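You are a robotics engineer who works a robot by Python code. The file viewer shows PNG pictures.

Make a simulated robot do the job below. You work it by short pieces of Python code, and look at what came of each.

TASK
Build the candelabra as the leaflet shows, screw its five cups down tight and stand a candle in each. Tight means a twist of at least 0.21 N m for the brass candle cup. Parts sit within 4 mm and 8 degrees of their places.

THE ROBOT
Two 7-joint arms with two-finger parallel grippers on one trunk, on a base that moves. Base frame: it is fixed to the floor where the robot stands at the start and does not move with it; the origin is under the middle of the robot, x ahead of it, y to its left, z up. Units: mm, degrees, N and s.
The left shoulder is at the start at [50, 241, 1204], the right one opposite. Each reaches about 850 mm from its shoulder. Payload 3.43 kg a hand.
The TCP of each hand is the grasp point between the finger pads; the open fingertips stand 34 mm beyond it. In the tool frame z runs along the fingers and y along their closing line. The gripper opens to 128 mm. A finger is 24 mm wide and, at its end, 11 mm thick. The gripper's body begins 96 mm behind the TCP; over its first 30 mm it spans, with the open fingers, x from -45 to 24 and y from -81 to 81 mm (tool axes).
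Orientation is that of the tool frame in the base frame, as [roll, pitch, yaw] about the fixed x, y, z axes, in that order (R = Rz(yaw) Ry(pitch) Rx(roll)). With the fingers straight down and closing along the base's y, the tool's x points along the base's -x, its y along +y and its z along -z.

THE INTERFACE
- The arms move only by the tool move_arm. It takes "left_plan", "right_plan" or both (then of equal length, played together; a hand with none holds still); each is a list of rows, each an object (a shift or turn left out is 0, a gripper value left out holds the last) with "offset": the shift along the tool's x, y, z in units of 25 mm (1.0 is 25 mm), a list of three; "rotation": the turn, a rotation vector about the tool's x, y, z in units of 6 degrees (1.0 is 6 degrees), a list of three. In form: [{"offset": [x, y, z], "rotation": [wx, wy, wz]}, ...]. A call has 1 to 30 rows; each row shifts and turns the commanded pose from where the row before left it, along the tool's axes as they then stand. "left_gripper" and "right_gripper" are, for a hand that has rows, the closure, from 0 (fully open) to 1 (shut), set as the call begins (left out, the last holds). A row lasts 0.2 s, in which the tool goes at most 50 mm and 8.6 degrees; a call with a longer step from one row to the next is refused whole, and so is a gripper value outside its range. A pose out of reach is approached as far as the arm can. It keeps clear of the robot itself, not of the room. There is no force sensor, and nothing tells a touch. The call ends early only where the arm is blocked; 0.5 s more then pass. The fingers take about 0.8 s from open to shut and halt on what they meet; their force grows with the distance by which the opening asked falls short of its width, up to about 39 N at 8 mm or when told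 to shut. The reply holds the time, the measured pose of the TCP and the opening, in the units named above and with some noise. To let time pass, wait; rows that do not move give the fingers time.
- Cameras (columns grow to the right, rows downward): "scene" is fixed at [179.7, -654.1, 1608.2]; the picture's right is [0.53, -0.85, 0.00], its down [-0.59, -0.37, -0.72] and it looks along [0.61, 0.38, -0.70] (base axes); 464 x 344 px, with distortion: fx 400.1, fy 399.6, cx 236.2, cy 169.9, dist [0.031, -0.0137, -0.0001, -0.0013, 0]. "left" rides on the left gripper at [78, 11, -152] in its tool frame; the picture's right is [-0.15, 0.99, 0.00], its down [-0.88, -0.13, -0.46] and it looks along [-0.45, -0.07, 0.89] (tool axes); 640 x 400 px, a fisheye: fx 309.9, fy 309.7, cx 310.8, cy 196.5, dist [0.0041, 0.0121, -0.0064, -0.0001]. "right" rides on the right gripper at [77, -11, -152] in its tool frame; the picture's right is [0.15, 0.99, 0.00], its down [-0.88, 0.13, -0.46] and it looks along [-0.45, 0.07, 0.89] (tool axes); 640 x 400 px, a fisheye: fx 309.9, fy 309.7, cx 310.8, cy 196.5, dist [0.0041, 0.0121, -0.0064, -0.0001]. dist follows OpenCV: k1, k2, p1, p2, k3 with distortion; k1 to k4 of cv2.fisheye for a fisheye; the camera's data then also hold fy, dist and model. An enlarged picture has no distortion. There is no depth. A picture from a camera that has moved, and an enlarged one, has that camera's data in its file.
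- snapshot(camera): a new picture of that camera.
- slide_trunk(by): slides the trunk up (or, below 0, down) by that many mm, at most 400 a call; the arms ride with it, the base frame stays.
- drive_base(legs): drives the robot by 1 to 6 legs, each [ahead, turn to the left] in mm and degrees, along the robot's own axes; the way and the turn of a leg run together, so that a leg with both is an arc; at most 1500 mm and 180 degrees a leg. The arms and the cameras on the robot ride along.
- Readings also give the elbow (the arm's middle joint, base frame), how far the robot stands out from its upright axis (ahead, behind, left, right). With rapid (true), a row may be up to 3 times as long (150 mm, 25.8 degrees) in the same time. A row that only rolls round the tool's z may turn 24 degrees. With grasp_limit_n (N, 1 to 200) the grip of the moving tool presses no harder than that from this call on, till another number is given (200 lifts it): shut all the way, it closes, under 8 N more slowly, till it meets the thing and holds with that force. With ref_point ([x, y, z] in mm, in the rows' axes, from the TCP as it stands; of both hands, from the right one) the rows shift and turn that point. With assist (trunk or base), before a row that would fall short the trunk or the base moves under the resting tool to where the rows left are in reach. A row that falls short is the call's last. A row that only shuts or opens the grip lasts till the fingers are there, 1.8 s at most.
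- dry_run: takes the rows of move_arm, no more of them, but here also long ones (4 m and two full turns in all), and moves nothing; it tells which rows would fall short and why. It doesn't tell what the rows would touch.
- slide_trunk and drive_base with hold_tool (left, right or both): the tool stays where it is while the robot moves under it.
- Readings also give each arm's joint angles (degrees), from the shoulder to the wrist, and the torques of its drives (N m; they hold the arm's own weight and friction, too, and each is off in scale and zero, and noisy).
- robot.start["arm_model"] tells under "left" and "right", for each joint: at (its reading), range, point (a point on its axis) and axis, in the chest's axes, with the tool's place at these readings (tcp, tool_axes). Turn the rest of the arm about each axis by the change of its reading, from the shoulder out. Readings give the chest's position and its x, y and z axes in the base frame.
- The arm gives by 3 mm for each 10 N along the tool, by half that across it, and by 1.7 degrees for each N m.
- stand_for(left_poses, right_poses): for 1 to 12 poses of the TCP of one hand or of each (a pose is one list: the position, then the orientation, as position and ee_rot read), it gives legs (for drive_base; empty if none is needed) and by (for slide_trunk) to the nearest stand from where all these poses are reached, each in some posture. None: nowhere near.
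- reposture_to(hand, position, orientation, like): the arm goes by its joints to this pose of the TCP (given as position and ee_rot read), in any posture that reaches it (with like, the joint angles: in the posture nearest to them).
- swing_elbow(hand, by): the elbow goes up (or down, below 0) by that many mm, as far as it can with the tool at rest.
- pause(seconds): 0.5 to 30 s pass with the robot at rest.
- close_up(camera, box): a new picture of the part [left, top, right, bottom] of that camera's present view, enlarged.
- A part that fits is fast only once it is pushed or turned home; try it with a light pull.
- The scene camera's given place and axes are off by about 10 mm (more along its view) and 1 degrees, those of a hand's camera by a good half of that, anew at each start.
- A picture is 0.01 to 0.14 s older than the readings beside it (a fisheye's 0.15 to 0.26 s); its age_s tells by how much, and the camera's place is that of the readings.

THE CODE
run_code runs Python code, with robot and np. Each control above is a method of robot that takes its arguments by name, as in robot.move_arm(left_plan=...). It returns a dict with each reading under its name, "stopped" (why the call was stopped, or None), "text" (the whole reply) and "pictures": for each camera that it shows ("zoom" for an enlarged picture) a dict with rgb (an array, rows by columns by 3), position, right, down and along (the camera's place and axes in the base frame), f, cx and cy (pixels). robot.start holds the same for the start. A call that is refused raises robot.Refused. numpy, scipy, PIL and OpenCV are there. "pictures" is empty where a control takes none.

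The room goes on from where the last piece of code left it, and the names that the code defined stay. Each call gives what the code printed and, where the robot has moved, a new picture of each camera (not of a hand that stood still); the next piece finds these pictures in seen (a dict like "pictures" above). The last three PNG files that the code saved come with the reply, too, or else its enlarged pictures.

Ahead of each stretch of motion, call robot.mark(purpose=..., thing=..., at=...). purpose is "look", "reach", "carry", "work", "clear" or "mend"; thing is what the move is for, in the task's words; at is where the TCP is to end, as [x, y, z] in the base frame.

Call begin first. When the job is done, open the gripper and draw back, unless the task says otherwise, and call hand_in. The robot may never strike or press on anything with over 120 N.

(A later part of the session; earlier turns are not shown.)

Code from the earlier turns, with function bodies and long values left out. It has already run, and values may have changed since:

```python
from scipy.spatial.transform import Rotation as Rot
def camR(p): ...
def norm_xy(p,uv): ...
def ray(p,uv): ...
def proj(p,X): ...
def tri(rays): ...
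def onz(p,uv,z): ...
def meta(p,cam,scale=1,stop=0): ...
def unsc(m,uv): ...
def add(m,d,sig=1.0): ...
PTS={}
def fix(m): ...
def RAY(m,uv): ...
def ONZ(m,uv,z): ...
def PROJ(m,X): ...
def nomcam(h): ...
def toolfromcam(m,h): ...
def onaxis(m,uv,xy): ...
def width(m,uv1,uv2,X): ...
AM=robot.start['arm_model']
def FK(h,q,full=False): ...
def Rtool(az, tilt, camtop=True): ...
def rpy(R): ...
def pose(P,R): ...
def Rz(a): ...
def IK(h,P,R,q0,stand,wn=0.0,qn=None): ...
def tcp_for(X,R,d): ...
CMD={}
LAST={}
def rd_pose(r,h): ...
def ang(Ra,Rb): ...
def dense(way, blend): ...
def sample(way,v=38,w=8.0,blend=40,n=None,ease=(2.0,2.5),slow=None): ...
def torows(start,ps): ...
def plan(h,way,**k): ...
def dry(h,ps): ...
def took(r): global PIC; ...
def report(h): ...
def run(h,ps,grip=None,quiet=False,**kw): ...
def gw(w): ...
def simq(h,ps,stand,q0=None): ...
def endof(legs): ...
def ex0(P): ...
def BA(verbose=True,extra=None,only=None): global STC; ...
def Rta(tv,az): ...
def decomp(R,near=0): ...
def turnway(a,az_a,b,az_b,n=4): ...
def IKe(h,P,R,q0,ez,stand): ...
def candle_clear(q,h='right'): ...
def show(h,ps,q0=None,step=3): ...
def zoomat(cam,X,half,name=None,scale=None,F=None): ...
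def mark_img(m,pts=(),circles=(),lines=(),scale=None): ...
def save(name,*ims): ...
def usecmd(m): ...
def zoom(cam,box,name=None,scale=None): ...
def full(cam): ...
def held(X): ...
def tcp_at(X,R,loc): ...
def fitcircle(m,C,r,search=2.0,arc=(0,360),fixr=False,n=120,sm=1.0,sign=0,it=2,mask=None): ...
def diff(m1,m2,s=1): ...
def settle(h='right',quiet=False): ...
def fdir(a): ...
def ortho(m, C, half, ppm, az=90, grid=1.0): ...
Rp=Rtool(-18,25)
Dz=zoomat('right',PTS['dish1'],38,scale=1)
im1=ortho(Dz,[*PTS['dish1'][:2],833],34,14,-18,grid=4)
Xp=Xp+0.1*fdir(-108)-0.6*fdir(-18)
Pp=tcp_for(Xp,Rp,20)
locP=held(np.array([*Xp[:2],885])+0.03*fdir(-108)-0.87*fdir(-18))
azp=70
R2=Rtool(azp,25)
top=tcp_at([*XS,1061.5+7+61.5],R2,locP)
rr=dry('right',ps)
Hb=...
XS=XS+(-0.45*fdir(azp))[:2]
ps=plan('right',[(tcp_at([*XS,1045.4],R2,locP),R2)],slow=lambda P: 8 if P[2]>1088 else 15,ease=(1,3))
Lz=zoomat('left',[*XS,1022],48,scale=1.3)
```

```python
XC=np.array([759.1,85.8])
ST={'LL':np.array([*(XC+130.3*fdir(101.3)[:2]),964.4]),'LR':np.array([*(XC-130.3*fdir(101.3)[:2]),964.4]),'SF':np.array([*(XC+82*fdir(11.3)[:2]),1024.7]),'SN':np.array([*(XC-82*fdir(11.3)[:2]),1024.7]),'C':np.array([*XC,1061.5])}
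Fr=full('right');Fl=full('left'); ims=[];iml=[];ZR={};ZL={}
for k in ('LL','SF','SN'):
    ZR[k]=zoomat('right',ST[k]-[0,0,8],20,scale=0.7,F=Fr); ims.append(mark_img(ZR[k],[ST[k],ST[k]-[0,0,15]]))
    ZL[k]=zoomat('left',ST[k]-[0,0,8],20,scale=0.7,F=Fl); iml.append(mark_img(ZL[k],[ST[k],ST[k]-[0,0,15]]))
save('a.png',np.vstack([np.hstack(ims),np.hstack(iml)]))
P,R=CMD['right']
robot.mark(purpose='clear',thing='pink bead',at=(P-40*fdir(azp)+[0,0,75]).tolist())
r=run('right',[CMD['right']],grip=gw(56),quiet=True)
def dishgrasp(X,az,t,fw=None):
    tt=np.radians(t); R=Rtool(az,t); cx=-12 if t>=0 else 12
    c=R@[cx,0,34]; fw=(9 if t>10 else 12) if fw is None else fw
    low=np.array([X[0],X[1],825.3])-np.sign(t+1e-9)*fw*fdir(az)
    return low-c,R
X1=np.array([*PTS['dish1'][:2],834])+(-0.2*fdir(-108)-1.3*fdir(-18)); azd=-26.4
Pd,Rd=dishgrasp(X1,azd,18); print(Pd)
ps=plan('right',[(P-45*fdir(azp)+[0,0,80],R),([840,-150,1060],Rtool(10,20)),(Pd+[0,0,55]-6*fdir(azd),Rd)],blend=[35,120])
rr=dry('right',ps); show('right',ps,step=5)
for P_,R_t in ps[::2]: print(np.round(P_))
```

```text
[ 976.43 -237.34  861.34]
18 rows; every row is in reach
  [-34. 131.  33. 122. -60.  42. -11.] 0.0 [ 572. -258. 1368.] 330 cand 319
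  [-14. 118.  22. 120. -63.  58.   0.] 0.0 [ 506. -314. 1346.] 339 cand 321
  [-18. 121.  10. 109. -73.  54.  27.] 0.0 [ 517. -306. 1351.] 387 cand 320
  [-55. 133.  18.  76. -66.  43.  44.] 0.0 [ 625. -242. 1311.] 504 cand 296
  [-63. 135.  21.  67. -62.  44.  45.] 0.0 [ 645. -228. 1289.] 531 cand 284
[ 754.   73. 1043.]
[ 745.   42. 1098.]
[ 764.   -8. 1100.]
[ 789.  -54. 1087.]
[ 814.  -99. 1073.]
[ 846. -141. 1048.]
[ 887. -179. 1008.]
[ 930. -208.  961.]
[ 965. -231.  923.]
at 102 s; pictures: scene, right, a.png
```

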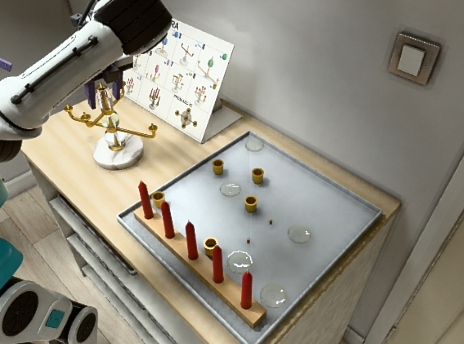

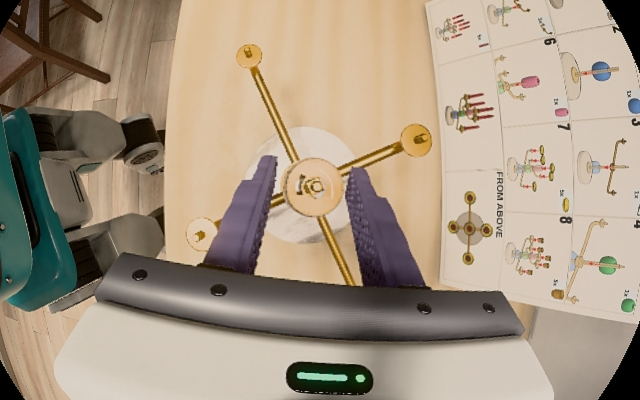

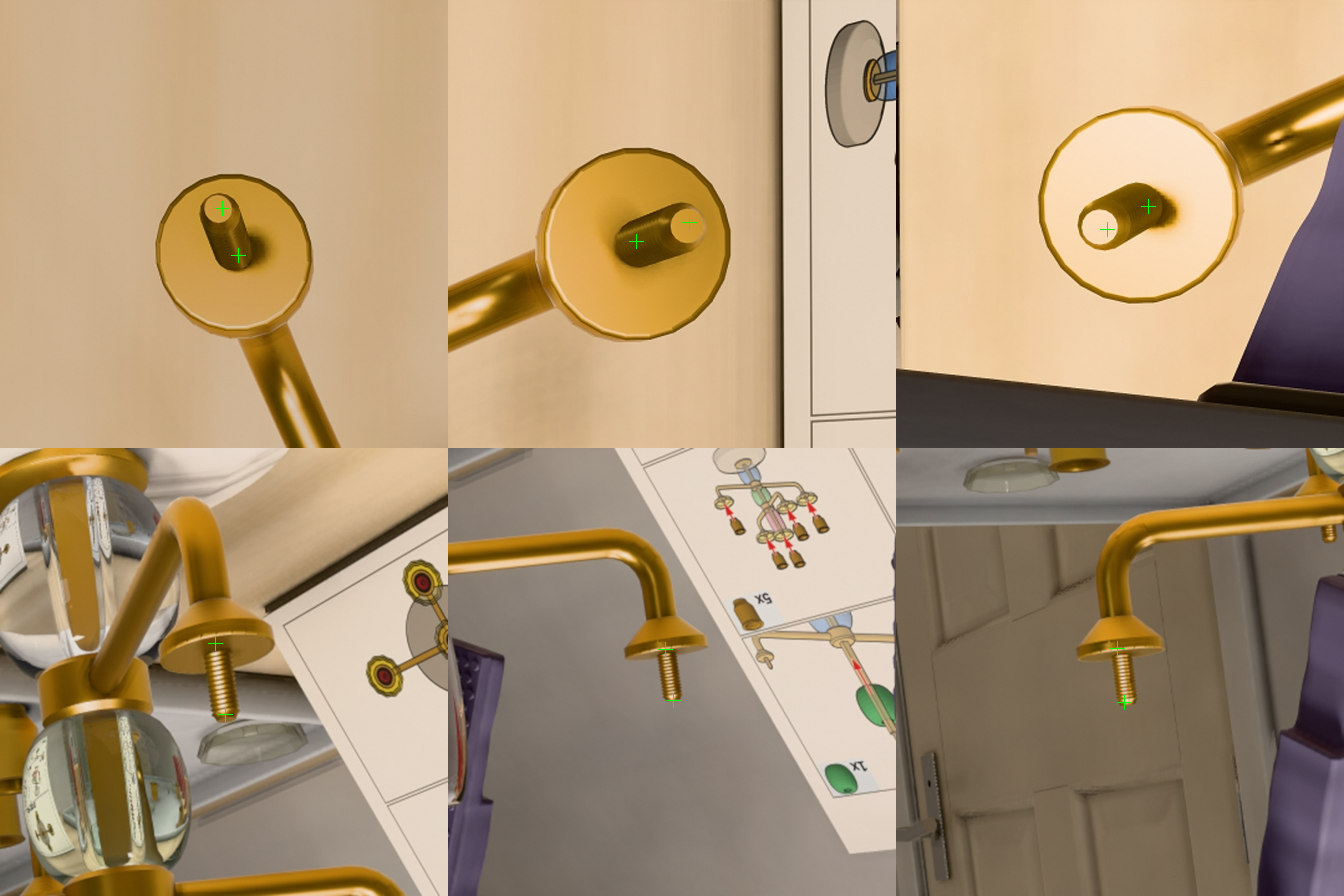

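```python
robot.mark(purpose='reach',thing='glass dish',at=Pd.tolist())
r=run('right',ps,grip=gw(66),quiet=True); settle()
Dz=zoomat('right',X1,55,scale=1); save('a.png',ortho(Dz,X1,55,9,azd,grid=5))
print(fitcircle(Dz,[*X1[:2],826.5],3.95,1.5))
```

```text
right t=106.2 cmd [ 971.06 -234.67  916.34] read-cmd [-0.06 -0.33 -0.44] rot [-0.08  0.26 -0.06] w 65.7 
   q [-63.0, 134.9, 21.4, 67.3, -62.5, 44.2, 45.1] tq [12.8, 4.72, 4.96, -3.46, -0.18, -0.24, -0.1] elbow [645.9, -229.3, 1287.6] chest [300.9, 165.8, 1204.6]
(array([ 983.57, -242.62,  826.5 ]), 4.448782063219979, 0.137, 0.62)
at 106 s; pictures: scene, right, a.png
```

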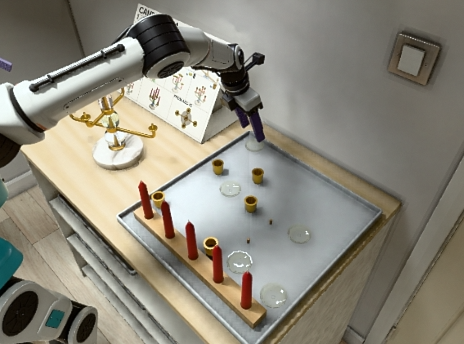

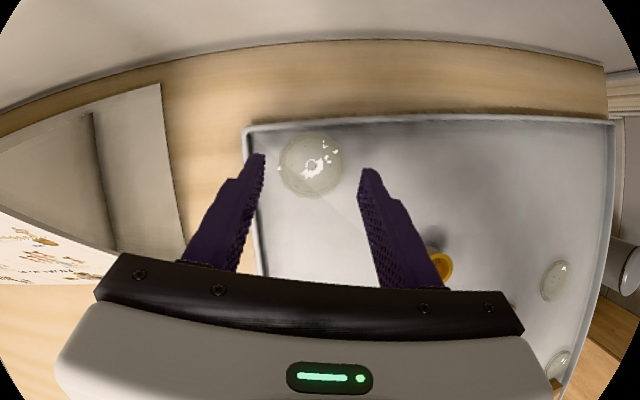

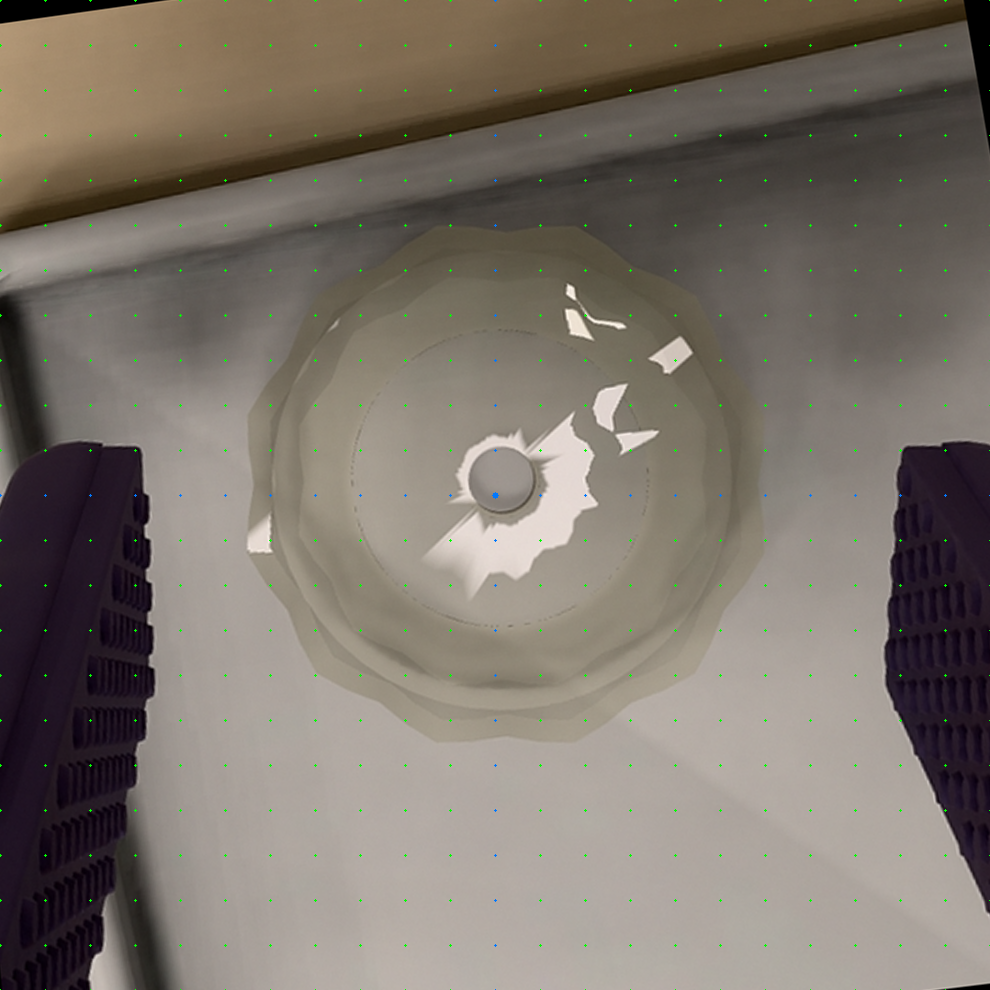

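```python
X1=X1+1.1*fdir(azd-90)+1.2*fdir(azd); Pd,Rd=dishgrasp(X1,azd,18)
r=run('right',plan('right',[(Pd+[0,0,24],Rd),(Pd,Rd)],v=15,blend=10),quiet=True)
r=run('right',[CMD['right']],grip=1,grasp_limit_n=14,quiet=True); settle()
Dz=zoomat('right',X1,40,scale=1); save('a.png',ortho(Dz,X1,36,14,azd,grid=4))
Dh=zoomat('right',[*X1[:2],826.5],9,scale=1); save('b.png',ortho(Dh,[*X1[:2],826.5],6,40,azd))
```

```text
right t=112.5 cmd [ 977.02 -238.86  861.34] read-cmd [-0.62 -0.54 21.36] rot [-0.08  0.26 -0.06] w 0.2 
   q [-66.9, 146.3, 3.2, 62.3, -32.6, 33.4, 30.5] tq [13.21, 4.3, 2.69, -4.5, -0.09, -0.28, -0.07] elbow [674.6, -178.8, 1287.9] chest [301.0, 165.8, 1205.7]
at 112 s; pictures: scene, right, a.png, b.png
```

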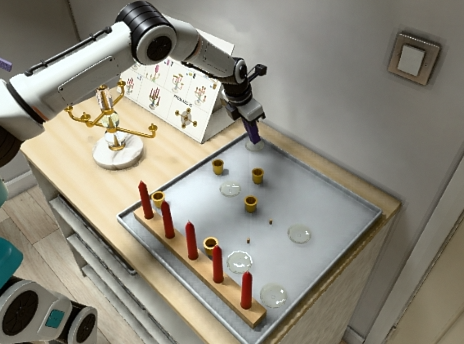

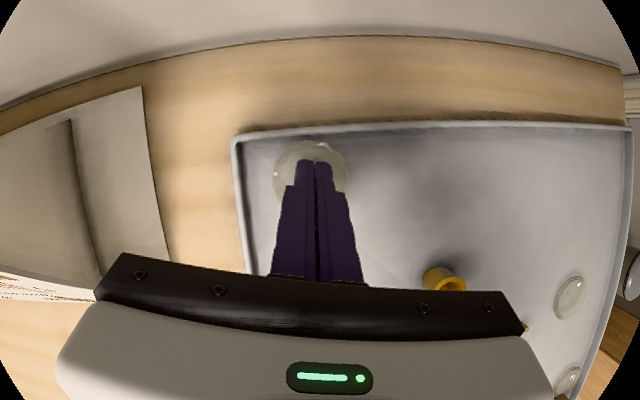

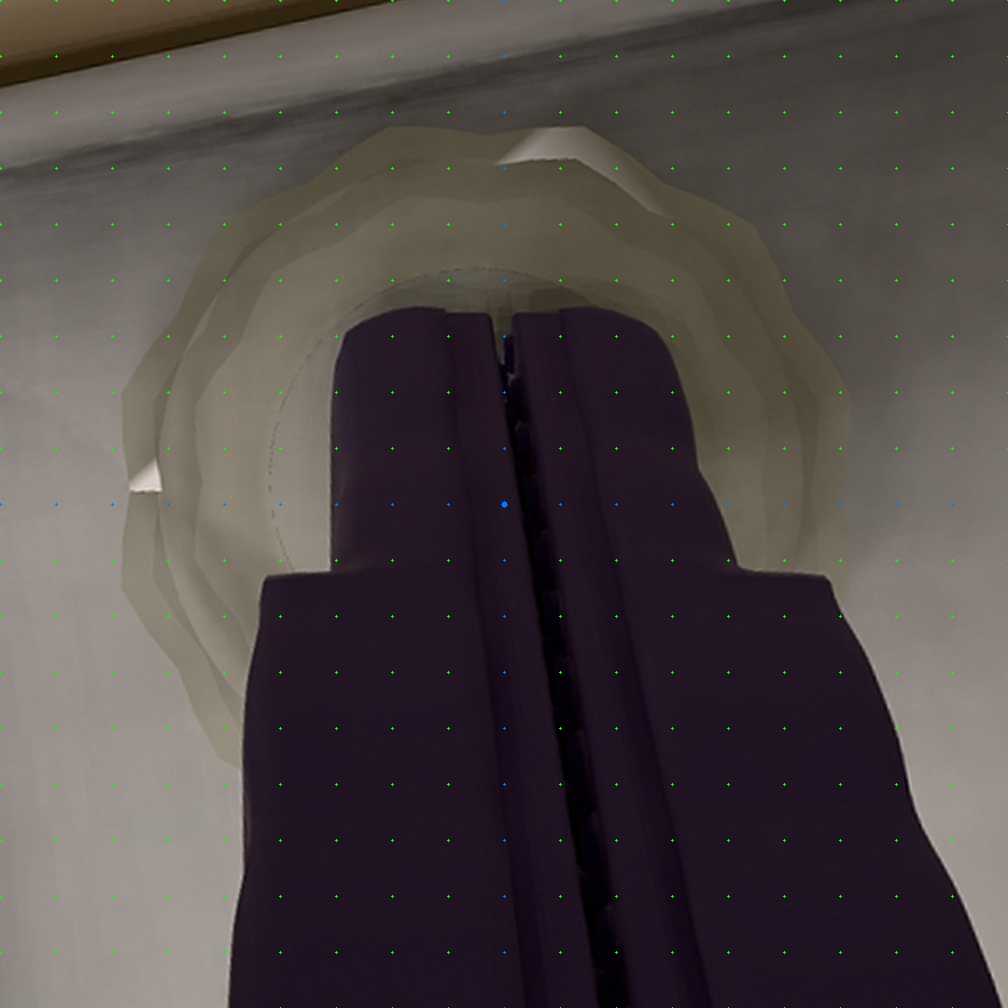

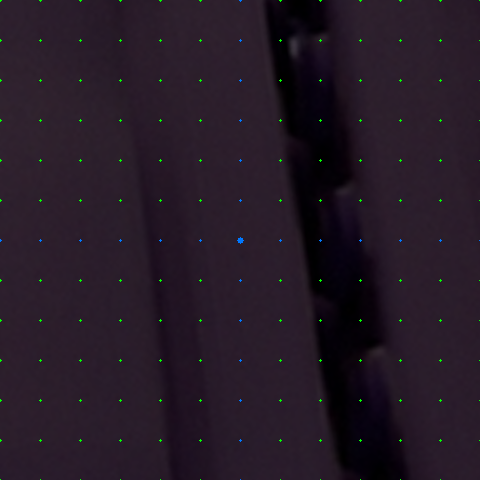

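```python
robot.mark(purpose='mend',thing='glass dish',at=Pd.tolist())
r=robot.swing_elbow(hand='right',by=-160); took(r); print(r['text'][:600]); report('right')
Pn,Rn=rd_pose(LAST,'right'); CMD['right']=(np.array([Pd[0],Pd[1],Pn[2]]),Rd)
ps=plan('right',[(Pd,Rd)],v=12)
rr=dry('right',ps); show('right',ps); print(candle_clear(LAST['right_joint angles']))
```

```text
t: 112.9
left_position: [634.2, 359.9, 1059.5]
left_ee_rot: [179.9, 59.9, 114.7]
left_width: 128.0
left_joint angles: [73.0, 81.0, -78.0, 132.5, 122.8, -37.3, -45.3]
left_joint torques: [8.71, 3.3, 4.86, 1.06, 0.18, 0.37, 0.34]
left_elbow: [307.7, 720.1, 1189.7]
right_position: [976.4, -239.4, 882.7]
right_ee_rot: [179.8, -17.8, -26.4]
right_width: 0.2
right_joint angles: [-66.9, 146.3, 3.2, 62.3, -32.6, 33.4, 30.5]
right_joint torques: [13.33, 4.27, 2.69, -4.47, -0.11, -0.26, -0.1]
right_elbow: [674.6, -178.8, 1287.9]
right hand out of reach, approached as far as the arm can: row 1
trunk trav
right t=112.9 cmd [ 977.02 -238.86  861.34] read-cmd [-0.62 -0.54 21.36] rot [-0.08  0.26 -0.06] w 0.2 
   q [-66.9, 146.3, 3.2, 62.3, -32.6, 33.4, 30.5] tq [13.33, 4.27, 2.69, -4.47, -0.11, -0.26, -0.1] elbow [674.6, -178.8, 1287.9] chest [301.0, 165.8, 1205.7]
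5 rows; right hand would fall short: row 2, 3, 4 (row 2: joint 1, 2 at its end (1 is at the shoulder); short by 7.0 mm and 0.0 degrees; another posture of the arm reaches the last pose; with assist the robot looks for a place from which the rows are in reach)
  [-66. 147.   1.  64. -31.  32.  30.] 3.7 [ 672. -176. 1291.] 540 cand 284
  [-66. 147.   0.  66. -32.  28.  31.] 13.7 [ 672. -177. 1291.] 532 cand 283
  [-66. 147.   0.  67. -32.  28.  31.] 14.8 [ 672. -177. 1291.] 532 cand 282
280.8595774587961
at 113 s; pictures: scene
```

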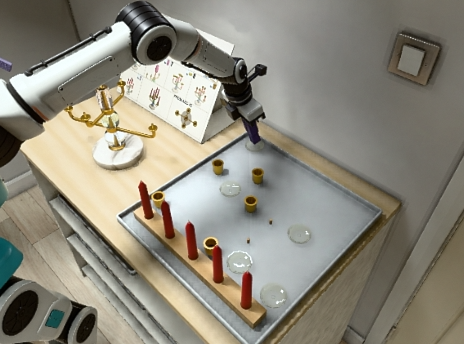

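```python
r=run('right',[CMD['right'],CMD['right']],grip=gw(66),quiet=True); print(LAST['right_width'],LAST['right_position'])
if LAST['right_width']>64:
    z0=LAST['chest position'][2]
    r=robot.slide_trunk(by=-21.0); took(r); settle(quiet=True); dz=LAST['chest position'][2]-z0; print(dz,LAST['stands out'],r['stopped'])
    for h in CMD: CMD[h]=(CMD[h][0]+[0,0,dz],CMD[h][1])
    report('right');report('left')
    Dz=zoomat('right',X1,50,scale=1); save('a.png',ortho(Dz,X1,48,10,azd,grid=4))
```

```text
66.3 [976.4, -239.4, 882.7]
-22.0 [625.0, 280.0, 608.0, 580.0] None
right t=115.6 cmd [ 977.02 -238.86  860.7 ] read-cmd [-0.02 -1.84  1.  ] rot [-0.08  0.26 -0.06] w 66.3 
   q [-66.8, 146.6, 2.7, 62.4, -31.9, 33.2, 30.1] tq [13.22, 4.35, 2.63, -4.57, -0.1, -0.29, -0.09] elbow [675.8, -177.8, 1266.8] chest [301.3, 165.1, 1183.7]
left t=115.6 cmd [ 634.7  360.3 1038. ] read-cmd [ 0.3 -0.2  1.9] rot [ 0.2   0.04 -0.01] w 128.0 
   q [70.8, 80.9, -75.7, 132.5, 122.4, -37.6, -45.0] tq [8.38, 3.25, 4.82, 1.06, 0.2, 0.38, 0.35] elbow [305.4, 723.7, 1165.0] chest [301.3, 165.1, 1183.7]
at 116 s; pictures: scene, right, left, a.png
```

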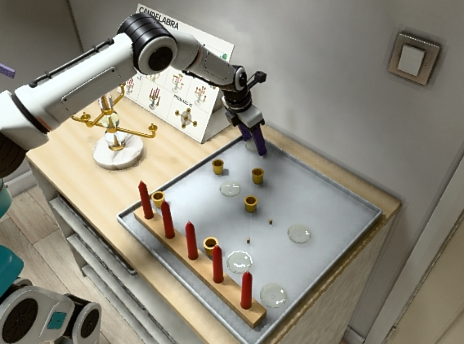

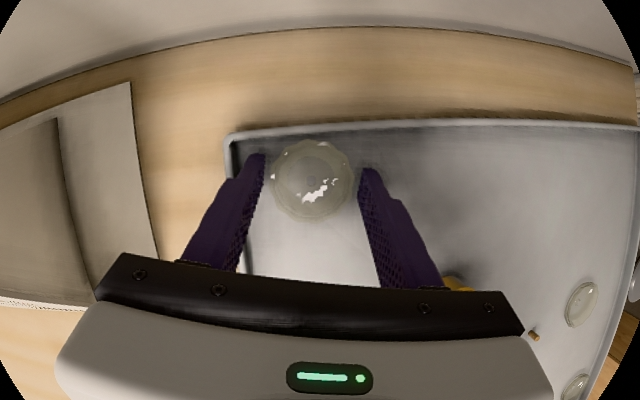

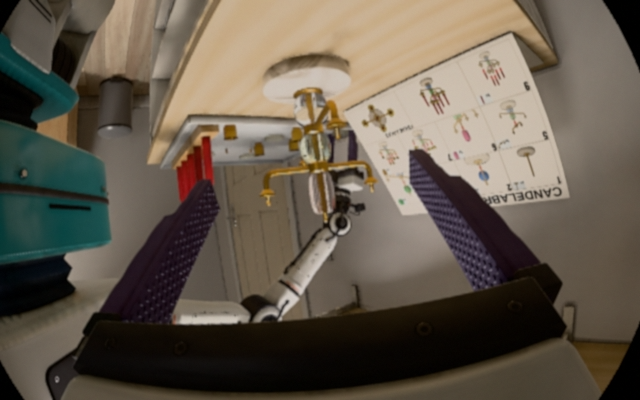

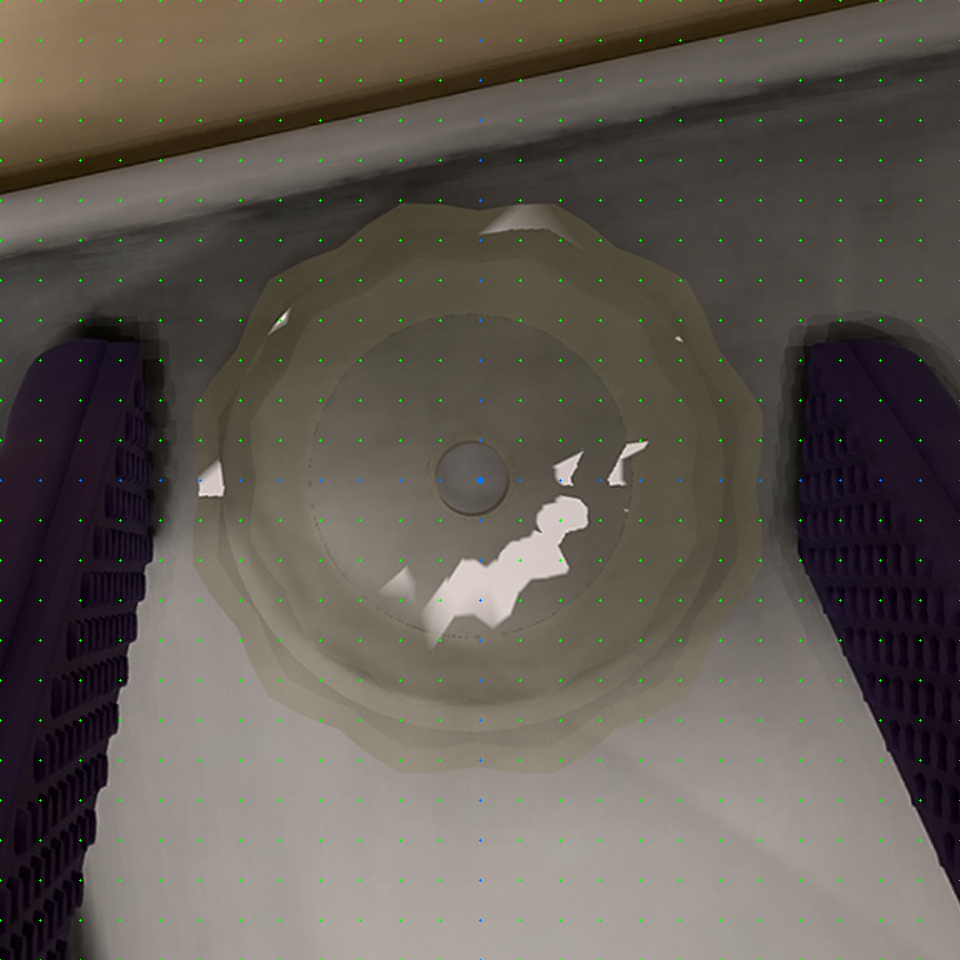

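```python
CMD['right']=(np.array([976.9,-239.2,861.6]),Rd); CMD['left']=(np.array([634.8,360.2,1039.3]),CMD['left'][1])
robot.mark(purpose='reach',thing='glass dish',at=Pd.tolist())
r=run('right',[CMD['right']],grip=1,grasp_limit_n=14,quiet=True); settle()
Dz=zoomat('right',X1,40,scale=1); Dh=zoomat('right',[*X1[:2],826.5],9,scale=1)
save('a.png',ortho(Dz,X1,36,10,azd,grid=4),ortho(Dh,[*X1[:2],826.5],6,40,azd))
```

```text
right t=117.8 cmd [ 976.9 -239.2  861.6] read-cmd [ 0.1 -1.6  0. ] rot [-0.08  0.26 -0.06] w 54.3 
   q [-66.8, 146.6, 2.7, 62.4, -31.9, 33.2, 30.1] tq [13.36, 4.25, 2.63, -4.53, -0.11, -0.27, -0.09] elbow [675.8, -177.8, 1266.8] chest [301.3, 165.1, 1183.7]
at 118 s; pictures: scene, right, a.png
```

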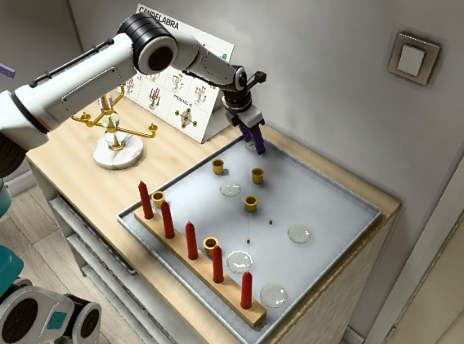

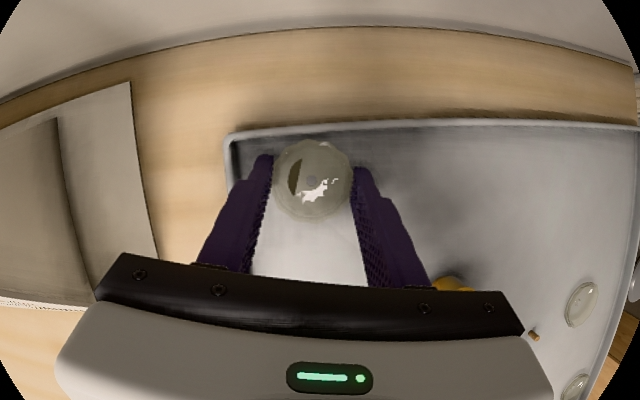

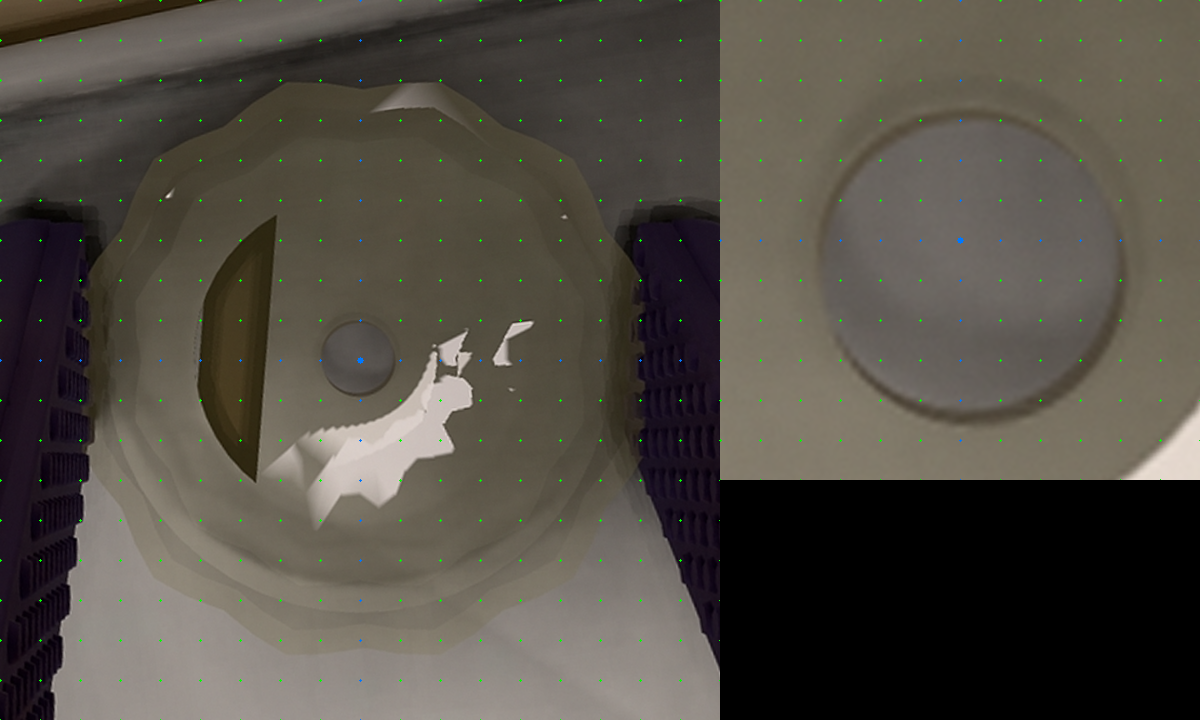

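```python
def getstand(): 
    c=LAST['chest position']; return (c[0],c[1],11.63,c[2])
def candle_clear(q,h='right'):
    s=getstand(); P,R,pts,ax=FK(h,q,True); pts=pts@Rz(s[2]).T+[s[0],s[1],s[3]]
    seg=np.vstack([np.linspace(pts[1],pts[3],10),np.linspace(pts[3],pts[5],14)])
    return min(np.min(np.linalg.norm(seg-(PTS['c%d'%i]+[0,0,dz]),axis=1)) for i in range(1,6) for dz in (10,-30))
def show(h,ps,q0=None,step=3):
    o=simq(h,ps,getstand(),q0)
    for i in list(range(0,len(o)-1,step))+[len(o)-1]:
        q,e,el,dw=o[i]; print(' ',np.round(q),round(e,1),np.round(el),round(dw),'cand',round(candle_clear(q,h)))
    return o[-1][0]
def okay(h,ps,more=()):
    allp=list(ps)+list(more)
    if len(allp)>30: allp=allp[1:len(ps):2]+[ps[-1]]+list(more)
    r=robot.dry_run(**{h+'_plan':torows(CMD[h],allp)}); g='every row' in r['text']
    if not g: print('DRY',r['text'])
    return g
_run=run
def run(h,ps,grip=None,quiet=False,**kw):
    r=_run(h,ps,grip,quiet,**kw)
    if 'out of reach' in r['text'] or 'short' in r['text'] or r['stopped']: raise RuntimeError(r['text'])
    return r
locD=held(np.array([*X1[:2],826.5])+0.3*fdir(azd-90)-0.65*fdir(azd)); print(locD)
def dishway(k,az,t,loc,lift=120,mid=None):
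    R2=Rtool(az,t); top=tcp_at(ST[k]+[0,0,8],R2,loc); P,R=CMD['right']
    zc=max(top[2]+30,1125 if k!='LR' else 0)
    return R2,top,zc
R2=Rtool(30,18); top=tcp_at(ST['LL']+[0,0,8],R2,locD); P,R=CMD['right']
ps=plan('right',[(P+[-15,0,110],R),([800,20,1140],Rtool(15,18)),(top+[5,-20,95],R2),(top,R2)],blend=[70,80,55],ease=(2,4))
print(okay('right',ps,[(top-[0,0,22],R2)])); show('right',ps+[(top-[0,0,22],R2)],step=4)
for P_,R_t in ps[::2]: print(np.round(P_+R_t@locD))
```

```text
[-3.81 -0.06 35.67]
DRY right hand would fall short: row 18, 19, 20, 21 (row 18: joint 1, 2 at its end (1 is at the shoulder); short by 23.0 mm and 1.0 degrees; another posture of the arm reaches the last pose; with assist the robot looks for a place from which the rows are in reach)
False
  [-64. 147.   2.  64. -32.  33.  30.] 0.0 [ 670. -179. 1278.] 538 cand 267
  [-39. 147.  -1.  83. -41.  41.  34.] 0.0 [ 609. -190. 1372.] 485 cand 304
  [-22. 147.   8. 103. -51.  47.  37.] 0.0 [ 547. -200. 1418.] 412 cand 309
  [-18. 147.  28. 111. -51.  57.  39.] 0.0 [ 527. -199. 1431.] 377 cand 309
  [-49. 147.  72. 113. -72.  74.  60.] 0.0 [ 635. -169. 1355.] 368 cand 299
  [-66. 147.  76. 121. -90.  69.  69.] 28.7 [ 674. -160. 1289.] 337 cand 273
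  [-66. 147.  71. 122. -94.  64.  71.] 34.3 [ 674. -161. 1288.] 331 cand 272
[ 982. -242.  838.]
[ 971. -240.  905.]
[ 944. -202.  961.]
[ 910. -146.  998.]
[ 876.  -90. 1034.]
[ 841.  -34. 1069.]
[ 807.   29. 1092.]
[ 777.   97. 1088.]
[ 750.  165. 1071.]
[ 736.  204. 1017.]
[734. 212. 978.]
at 118 s; pictures: scene
```

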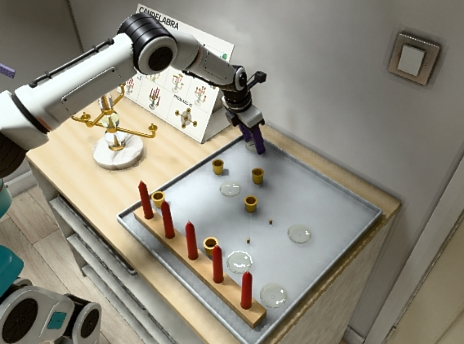

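```python
def shoulder_branches(psi,P,R,st_):
    # analytic IK for the right arm; psi = swivel from elbow-down toward outside/right (deg)
    C=np.array([st_[0],st_[1],st_[3]]);Rc=Rz(st_[2]); p=Rc.T@(np.array(P)-C);Rr=Rc.T@R
    Sh=np.array([50,-241.1,0]); W=p-Rr[:,2]*236; d=np.linalg.norm(W-Sh)
    a=np.array([20,0,-310.]); b=np.array([-20,0,-300.])
    from scipy.optimize import brentq
    def w0(q4): return a+Rot.from_rotvec([0,-np.radians(q4),0]).apply(b)
    if not (np.linalg.norm(w0(144))<d<np.linalg.norm(w0(10))): return []
    q4=brentq(lambda q:np.linalg.norm(w0(q))-d,10,144); w=w0(q4)
    n=(W-Sh)/d; dn=np.array([0,0,-1.]);dn=dn-n*(dn@n);dn/=np.linalg.norm(dn); out=np.cross(dn,n)
    e=dn*np.cos(np.radians(psi))+out*np.sin(np.radians(psi))
    n0=w/d; e0=a-n0*(a@n0); e0/=np.linalg.norm(e0)
    M=np.array([n,e,np.cross(n,e)]).T@np.array([n0,e0,np.cross(n0,e0)])
    A1=Rot.from_matrix(M).as_euler('YXZ',degrees=True); s1=np.array([-A1[0],-A1[1],-A1[2]])
    Mw=(M@Rot.from_rotvec([0,-np.radians(q4),0]).as_matrix()).T@Rr@np.diag([-1,1,-1.])
    B1=Rot.from_matrix(Mw).as_euler('ZYZ',degrees=True); s2=-B1
    wrap=lambda x:(x+180)%360-180
    res=[];lo,hi=np.array(AM['right']['range']).T
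    for sa,nm in ((s1,'A'),(wrap(np.array([s1[0]+180,180-s1[1],s1[2]+180])),'B')):
        for sb in (s2,wrap(np.array([s2[0]+180,-s2[1],s2[2]+180]))):
            q=np.r_[sa,q4,sb]
            if q[5]>0 and np.all(q[:6]>lo[:6]+2) and np.all(q[:6]<hi[:6]-2): res.append((nm,q,Rc@(Sh+M@a)+C))
    return res
s_=getstand()
for psi in (60,120):
    for nm,q,el in shoulder_branches(psi,*CMD['right'],s_): print(psi,nm,np.round(q),np.round(el),np.round(FK('right',q)[0]@Rz(11.63).T+[s_[0],s_[1],s_[3]]))
def scan(n,P,R,st_):
    o={'A':[],'B':[]}
    for psi in range(0,200,5):
        for nm,q,el in shoulder_branches(psi,P,R,st_): o[nm].append((psi,int(el[2]),int(q[6])))
    def rng(l):
        if not l: return '-'
        segs=[[l[0],l[0]]]
        for x in l[1:]:
            if x[0]-segs[-1][1][0]>5: segs.append([x,x])
            else: segs[-1][1]=x
        return ' '.join(f'psi{a[0]}..{b[0]}(z{a[1]}..{b[1]})' for a,b in segs)
    print(f'{n:8s} A',rng(o['A']),'| B',rng(o['B']))
V=Rtool(0,0)
for zc in (1184,1229):
    print('chest',zc); st_=(301,165.3,11.63,zc)
    for k in ST: scan('cup'+k,ST[k]+[0,0,33],V,st_)
    for k in ST: scan('cand'+k,ST[k]+[0,0,155],V,st_)
    for k in ('cupA','cupB','cupC','cupD','cupE','dish2','dish3','dish4','dish5'): scan(k,[*PTS[k][:2],865],V,st_)
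    for k in ('c1','c3','c5'): scan(k,[*PTS[k][:2],950],V,st_)
```

```text
60 A [  51.   50.  -37.   63. -132.   82.   38.] [ 615. -250. 1064.] [ 977. -239.  862.]
120 A [  99.   54. -129.   63.  -84.   53.   48.] [ 639. -257. 1203.] [ 977. -239.  862.]
chest 1184
cupLL    A psi70..160(z1136..1409) | B -
cupLR    A psi70..120(z1129..1326) | B psi105..140(z1270..1388)
cupSF    A psi75..140(z1193..1380) | B -
cupSN    A psi75..140(z1179..1428) | B psi100..130(z1284..1398)
cupC     A psi80..140(z1223..1420) | B psi100..115(z1296..1348)
candLL   A psi80..165(z1240..1449) | B -
candLR   A psi80..120(z1237..1373) | B psi90..135(z1272..1415)
candSF   A psi90..145(z1302..1418) | B -
candSN   A psi90..140(z1304..1449) | B psi90..125(z1304..1413)
candC    A psi95..145(z1335..1452) | B -
cupA     A psi45..120(z1005..1237) | B psi120..160(z1237..1321)
cupB     A psi20..120(z1006..1213) | B psi135..180(z1243..1285)
cupC     A psi45..100(z1007..1174) psi190..195(z1327..1323) | B psi105..185(z1190..1329)
cupD     A psi60..95(z1010..1161) | B psi100..160(z1184..1381)
cupE     A psi55..80(z1001..1098) psi170..195(z1378..1373) | B psi55..190(z1001..1378)
dish2    A psi45..105(z1000..1192) | B psi110..175(z1209..1339)
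dish3    A psi20..110(z1032..1181) psi195..195(z1253..1253) | B psi115..195(z1190..1253)
dish4    A psi50..80(z1000..1102) psi170..195(z1357..1352) | B psi50..195(z1000..1352)
dish5    A psi40..80(z1004..1110) psi180..195(z1320..1314) | B psi40..195(z1004..1314)
c1       A psi60..65(z1077..1093) psi190..195(z1397..1393) | B psi60..195(z1077..1393)
c3       A psi65..70(z1073..1094) psi185..195(z1448..1440) | B psi65..150(z1073..1414)
c5       A - | B -
chest 1229
cupLL    A psi60..155(z1123..1426) | B -
cupLR    A psi65..120(z1131..1349) | B psi110..140(z1312..1412)
cupSF    A psi65..140(z1181..1408) | B -
cupSN    A psi70..140(z1175..1459) | B psi105..125(z1329..1410)
cupC     A psi75..140(z1224..1452) | B psi105..120(z1339..1392)
candLL   A psi75..160(z1242..1480) | B -
candLR   A psi75..120(z1238..1402) | B psi95..135(z1313..1447)
candSF   A psi80..145(z1296..1455) | B -
candSN   A psi85..145(z1308..1499) | B psi95..125(z1345..1447)
candC    A psi90..145(z1344..1491) | B psi95..105(z1359..1390)
cupA     A psi30..125(z1005..1267) | B psi135..165(z1291..1338)
cupB     A psi20..130(z1038..1249) | B -
cupC     A psi25..110(z1001..1224) | B psi115..195(z1239..1336)
cupD     A psi50..105(z1006..1222) | B psi110..165(z1242..1393)
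cupE     A psi45..85(z1000..1142) psi165..195(z1382..1382) | B psi50..195(z1015..1382)
dish2    A psi30..115(z999..1243) | B psi120..175(z1257..1351)
dish3    A psi20..125(z1066..1223) | B psi155..155(z1258..1258)
dish4    A psi40..85(z1003..1144) psi165..195(z1364..1364) | B psi40..195(z1003..1364)
dish5    A psi20..85(z1004..1148) psi175..195(z1332..1327) | B psi30..195(z1016..1327)
c1       A psi55..70(z1084..1133) psi190..195(z1417..1413) | B psi55..195(z1084..1413)
c3       A psi60..70(z1075..1116) psi180..195(z1467..1458) | B psi60..175(z1075..1466)
c5       A - | B -
at 118 s; pictures: none, as the robot has not moved
```

```python
LO,HI=np.array(AM['right']['range']).T
def fastsim(ps,q0,st_=None,start=None,h='right'):
    st_=st_ or getstand(); C=np.array([st_[0],st_[1],st_[3]]);Rc=Rz(st_[2]); q=np.array(q0,float); out=[]
    for P,R in ps:
        p=Rc.T@(P-C);Rr=Rc.T@R
        for it in range(14):
            a,b,pts,ax=FK(h,q,True); e=np.r_[p-a,Rot.from_matrix(Rr@b.T).as_rotvec()*300]
            n=np.linalg.norm(e)
            if n<0.3: break
            if n>12: e*=12/n
            J=np.vstack([np.cross(ax,a-pts).T,ax.T*300]); free=np.ones(7,bool)
            for _ in range(3):
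                Jf=J*free; dq=np.degrees(Jf.T@np.linalg.solve(Jf@Jf.T+25*np.eye(6),e))
                bad=((q+dq>HI-1)&(dq>0))|((q+dq<LO+1)&(dq<0))
                if not (bad&free).any(): break
                free&=~bad
            q=np.clip(q+dq,LO,HI)
        out.append((q.copy(),n,Rc@pts[3]+C))
    return out
def summ(name,o):
    Q=np.array([x[0] for x in o]); mg=np.minimum(Q-LO,HI-Q).min(0)
    print(f'{name:12s}',np.round(o[-1][0]),'err %.1f'%max(x[1] for x in o),'elz',int(o[-1][2][2]),'margin',int(mg.min()),'j%d'%(mg.argmin()+1),'cand',int(min(candle_clear(x[0]) for x in o)),'rows',len(o)); return o[-1][0]
def carryway(a,top,via=None,lift=110,zc=1135):
    # from tray pose a to the hover pose top above a stud
    P,R=a;T,R2=top; w=[a,(P+[0,0,lift],R)]
    mid=Rot.from_matrix(R)*Rot.from_rotvec(Rot.from_matrix(R.T@R2).as_rotvec()*0.75)
    if via is not None: w.append((np.array([via[0],via[1],zc],float),mid.as_matrix()))
    w+=[(np.array([T[0],T[1],max(T[2]+45,zc-45 if via is not None else 0)]),R2),top]
    return w
q=np.array(LAST['right_joint angles'])
for az in (-26,10,50):
    R2=Rtool(az,18); top=(tcp_at(ST['LR']+[0,0,8],R2,locD),R2); w=carryway(CMD['right'],top,lift=130)
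    pp=sample(w,blend=[70,35])+[(top[0]-[0,0,23],R2)]
    q1=summ('d1>LR %d'%az,fastsim(pp,q))
    for az3 in (-35,-5):
        g3_=dishgrasp(PTS['dish3'],az3,18); w=[pp[-1],(pp[-1][0]+[0,0,60],R2),(g3_[0]+[0,0,90],g3_[1]),g3_]
        q2=summ('  >d3 %d'%az3,fastsim(sample(w),q1))
        for via in ((800,20),(870,-60)):
            R3=Rtool(30,18); t3=(tcp_at(ST['LL']+[0,0,8],R3,locD),R3)
            q3=summ('    >LL',fastsim(sample(carryway(g3_,t3,via),blend=[70,80,55])+[(t3[0]-[0,0,23],R3)],q2))
```

```text
d1>LR -26    [-30. 147.  19. 125. -80.  49. 100.] err 0.3 elz 1401 margin 0 j2 cand 266 rows 15
  >d3 -35    [ 19. 105. -58.  81. -76.  39.  27.] err 0.3 elz 1247 margin 1 j2 cand 171 rows 18
    >LL      [-64. 145.  69. 123. -93.  62.  70.] err 42.5 elz 1293 margin 1 j2 cand 180 rows 27
    >LL      [-63. 146.  68. 123. -93.  62.  70.] err 42.3 elz 1296 margin 1 j2 cand 180 rows 28
  >d3 -5     [ 34. 103. -71.  73. -59.  43. -22.] err 0.2 elz 1229 margin 1 j2 cand 169 rows 18
    >LL      [-65. 146.  69. 123. -93.  63.  71.] err 39.6 elz 1290 margin 1 j2 cand 178 rows 28
    >LL      [-63. 146.  67. 123. -92.  61.  70.] err 43.7 elz 1299 margin 1 j2 cand 178 rows 28
d1>LR 10     [-22. 147.   6. 127. -73.  31.  54.] err 0.2 elz 1417 margin 0 j2 cand 266 rows 15
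  >d3 -35    [  6. 108. -51.  81. -69.  35.  24.] err 0.2 elz 1263 margin 1 j2 cand 176 rows 18
    >LL      [-63. 146.  68. 123. -92.  61.  70.] err 43.4 elz 1298 margin 1 j2 cand 184 rows 27
    >LL      [-62. 146.  67. 123. -92.  61.  70.] err 43.0 elz 1300 margin 1 j2 cand 184 rows 28
  >d3 -5     [ 26. 104. -66.  73. -55.  41. -24.] err 0.2 elz 1236 margin 1 j2 cand 172 rows 18
    >LL      [-65. 146.  69. 123. -93.  63.  71.] err 40.3 elz 1290 margin 1 j1 cand 180 rows 28
    >LL      [-61. 146.  66. 124. -91.  59.  70.] err 45.1 elz 1306 margin 1 j2 cand 180 rows 28
d1>LR 50     [-21. 135.   4. 120. -55.  35. -11.] err 0.2 elz 1382 margin 0 j2 cand 266 rows 17
  >d3 -35    [-12. 113. -45.  81. -51.  27.  16.] err 0.2 elz 1287 margin 12 j2 cand 181 rows 18
    >LL      [-60. 146.  65. 124. -91.  59.  70.] err 45.5 elz 1308 margin 1 j2 cand 189 rows 27
    >LL      [-62. 146.  67. 123. -92.  61.  70.] err 43.3 elz 1301 margin 1 j2 cand 189 rows 28
  >d3 -5     [ 14. 105. -59.  73. -48.  38. -27.] err 0.2 elz 1248 margin 12 j2 cand 174 rows 18
    >LL      [-65. 146.  69. 123. -93.  63.  71.] err 39.6 elz 1290 margin 1 j2 cand 183 rows 28
    >LL      [-61. 146.  65. 124. -91.  59.  70.] err 45.2 elz 1307 margin 1 j2 cand 183 rows 28
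at 118 s; pictures: none, as the robot has not moved
```

```python
k='LR'; azt=50; R2=Rtool(azt,18); top=(tcp_at(ST[k]+[0,0,7],R2,locD),R2)
P,R=CMD['right']
w=[(P+[-25,0,110],R),(top[0]+[25,-25,48],Rtool(42,18)),(top[0]+[0,0,26],R2),top]
ps=plan('right',w,blend=[70,40,14],ease=(2,4))
for P_,R_t in ps[::2]: print(np.round(P_+R_t@locD))
summ('',fastsim(ps+[(top[0]-[0,0,22],R2)],LAST['right_joint angles']))
def studview(k,zhole,az,name='a.png',left=True):
    X=ST[k]; Hb=zoomat('right',[X[0],X[1],(X[2]+zhole)/2],9,scale=1)
    ims=[ortho(Hb,[X[0],X[1],zhole],6,40,az),ortho(Hb,X,6,40,az)]
    if left:
        Lz=zoomat('left',X+[0,0,2],38,scale=0.75); ims.append(mark_img(Lz,[X]))
    save(name,*ims); return Hb
if okay('right',ps,[(top[0]-[0,0,22],R2)]):
    robot.mark(purpose='carry',thing='glass dish',at=(top[0]-[0,0,19]).tolist())
    r=run('right',ps,quiet=True); settle(); studview(k,ST[k][2]+7,azt)
```

```text
[ 981. -242.  838.]
[ 965. -241.  902.]
[ 933. -211.  951.]
[ 900. -172.  970.]
[ 867. -133.  988.]
[ 834.  -94. 1007.]
[ 798.  -55. 1008.]
[785. -42. 977.]
             [-21. 135.   4. 120. -54.  35. -12.] err 0.3 elz 1383 margin 0 j2 cand 267 rows 17
right t=121.9 cmd [ 779.92  -47.68 1006.5 ] read-cmd [ 0.08 -0.22  1.1 ] rot [-0.2  -0.08  0.04] w 54.3 
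   q [-20.2, 124.4, 13.5, 119.9, -64.3, 48.5, -4.0] tq [7.42, 7.35, 6.82, -2.48, 0.04, -0.35, -0.07] elbow [529.9, -291.8, 1341.5] chest [301.3, 164.4, 1184.1]
at 122 s; pictures: scene, right, a.png
```

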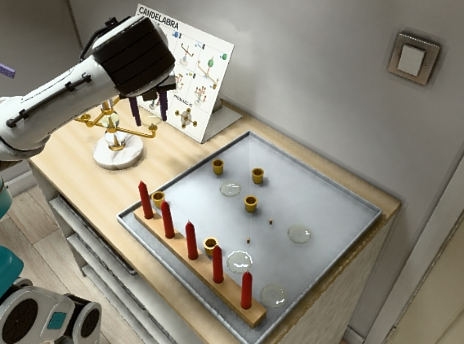

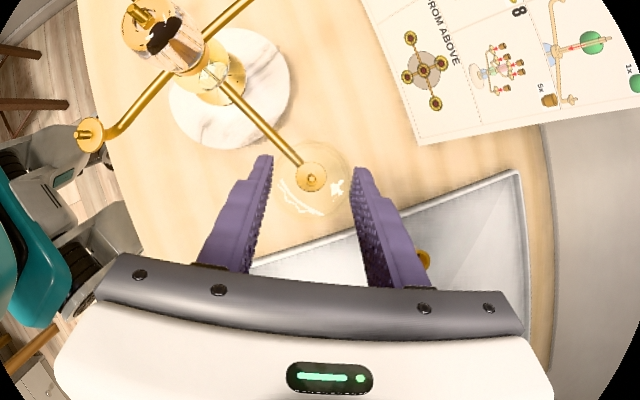

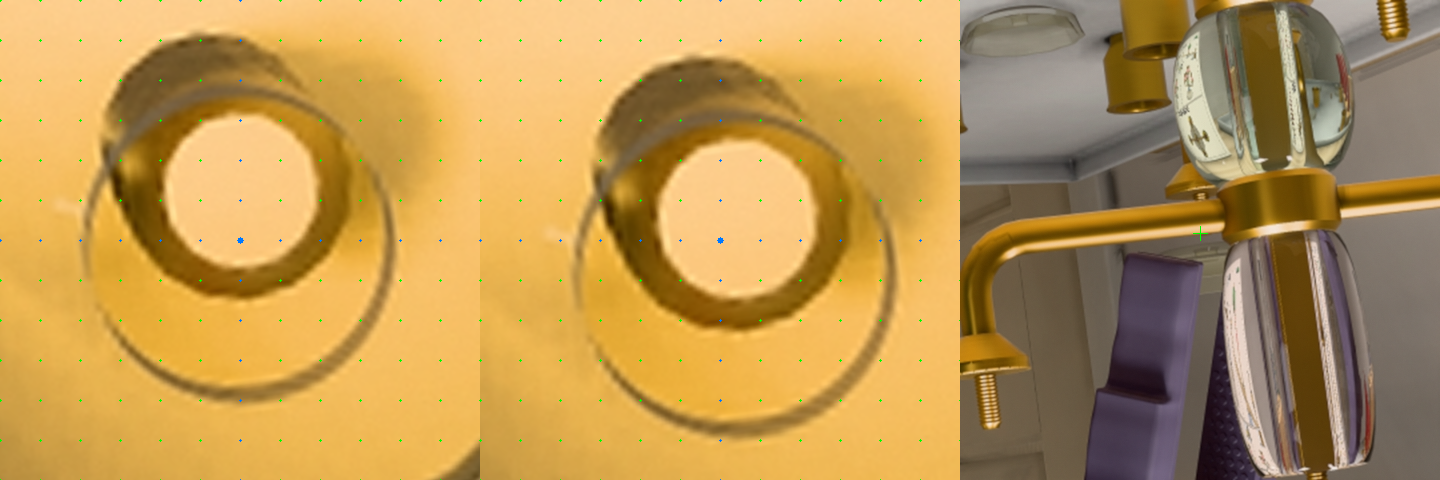

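```python
def putdish(k,az,R2,loc,dr,df,gain=0.7,dz=0):
    X=ST[k]+gain*(dr*fdir(az-90)+df*fdir(az)); z0=(CMD['right'][0]+CMD['right'][1]@loc)[2]
    zs=[z0-1.5,z0-5,z0-9.5,z0-14]; zf=ST[k][2]-12+dz; zs=[z for z in zs if z>zf+2.5]+[zf+1.2,zf]
    r=run('right',[(tcp_at([X[0],X[1],z],R2,loc),R2) for z in zs],quiet=True); settle()
    studview(k,zf,az); return X
putdish(k,azt,R2,locD,0.43,0.62,dz=-0.3)
Sz=zoomat('scene',ST[k]-[0,0,10],50,'b.png',scale=1.8)
```

```text
right t=123.8 cmd [780.43 -47.54 987.2 ] read-cmd [ 0.27 -0.66  0.8 ] rot [-0.12 -0.15  0.14] w 54.3 
   q [-22.9, 124.6, 12.7, 120.4, -66.6, 45.4, -3.0] tq [7.27, 7.5, 6.59, -2.22, 0.02, -0.34, -0.08] elbow [538.0, -289.5, 1339.0] chest [301.3, 164.4, 1184.1]
at 124 s; pictures: scene, right, a.png, b.png
```

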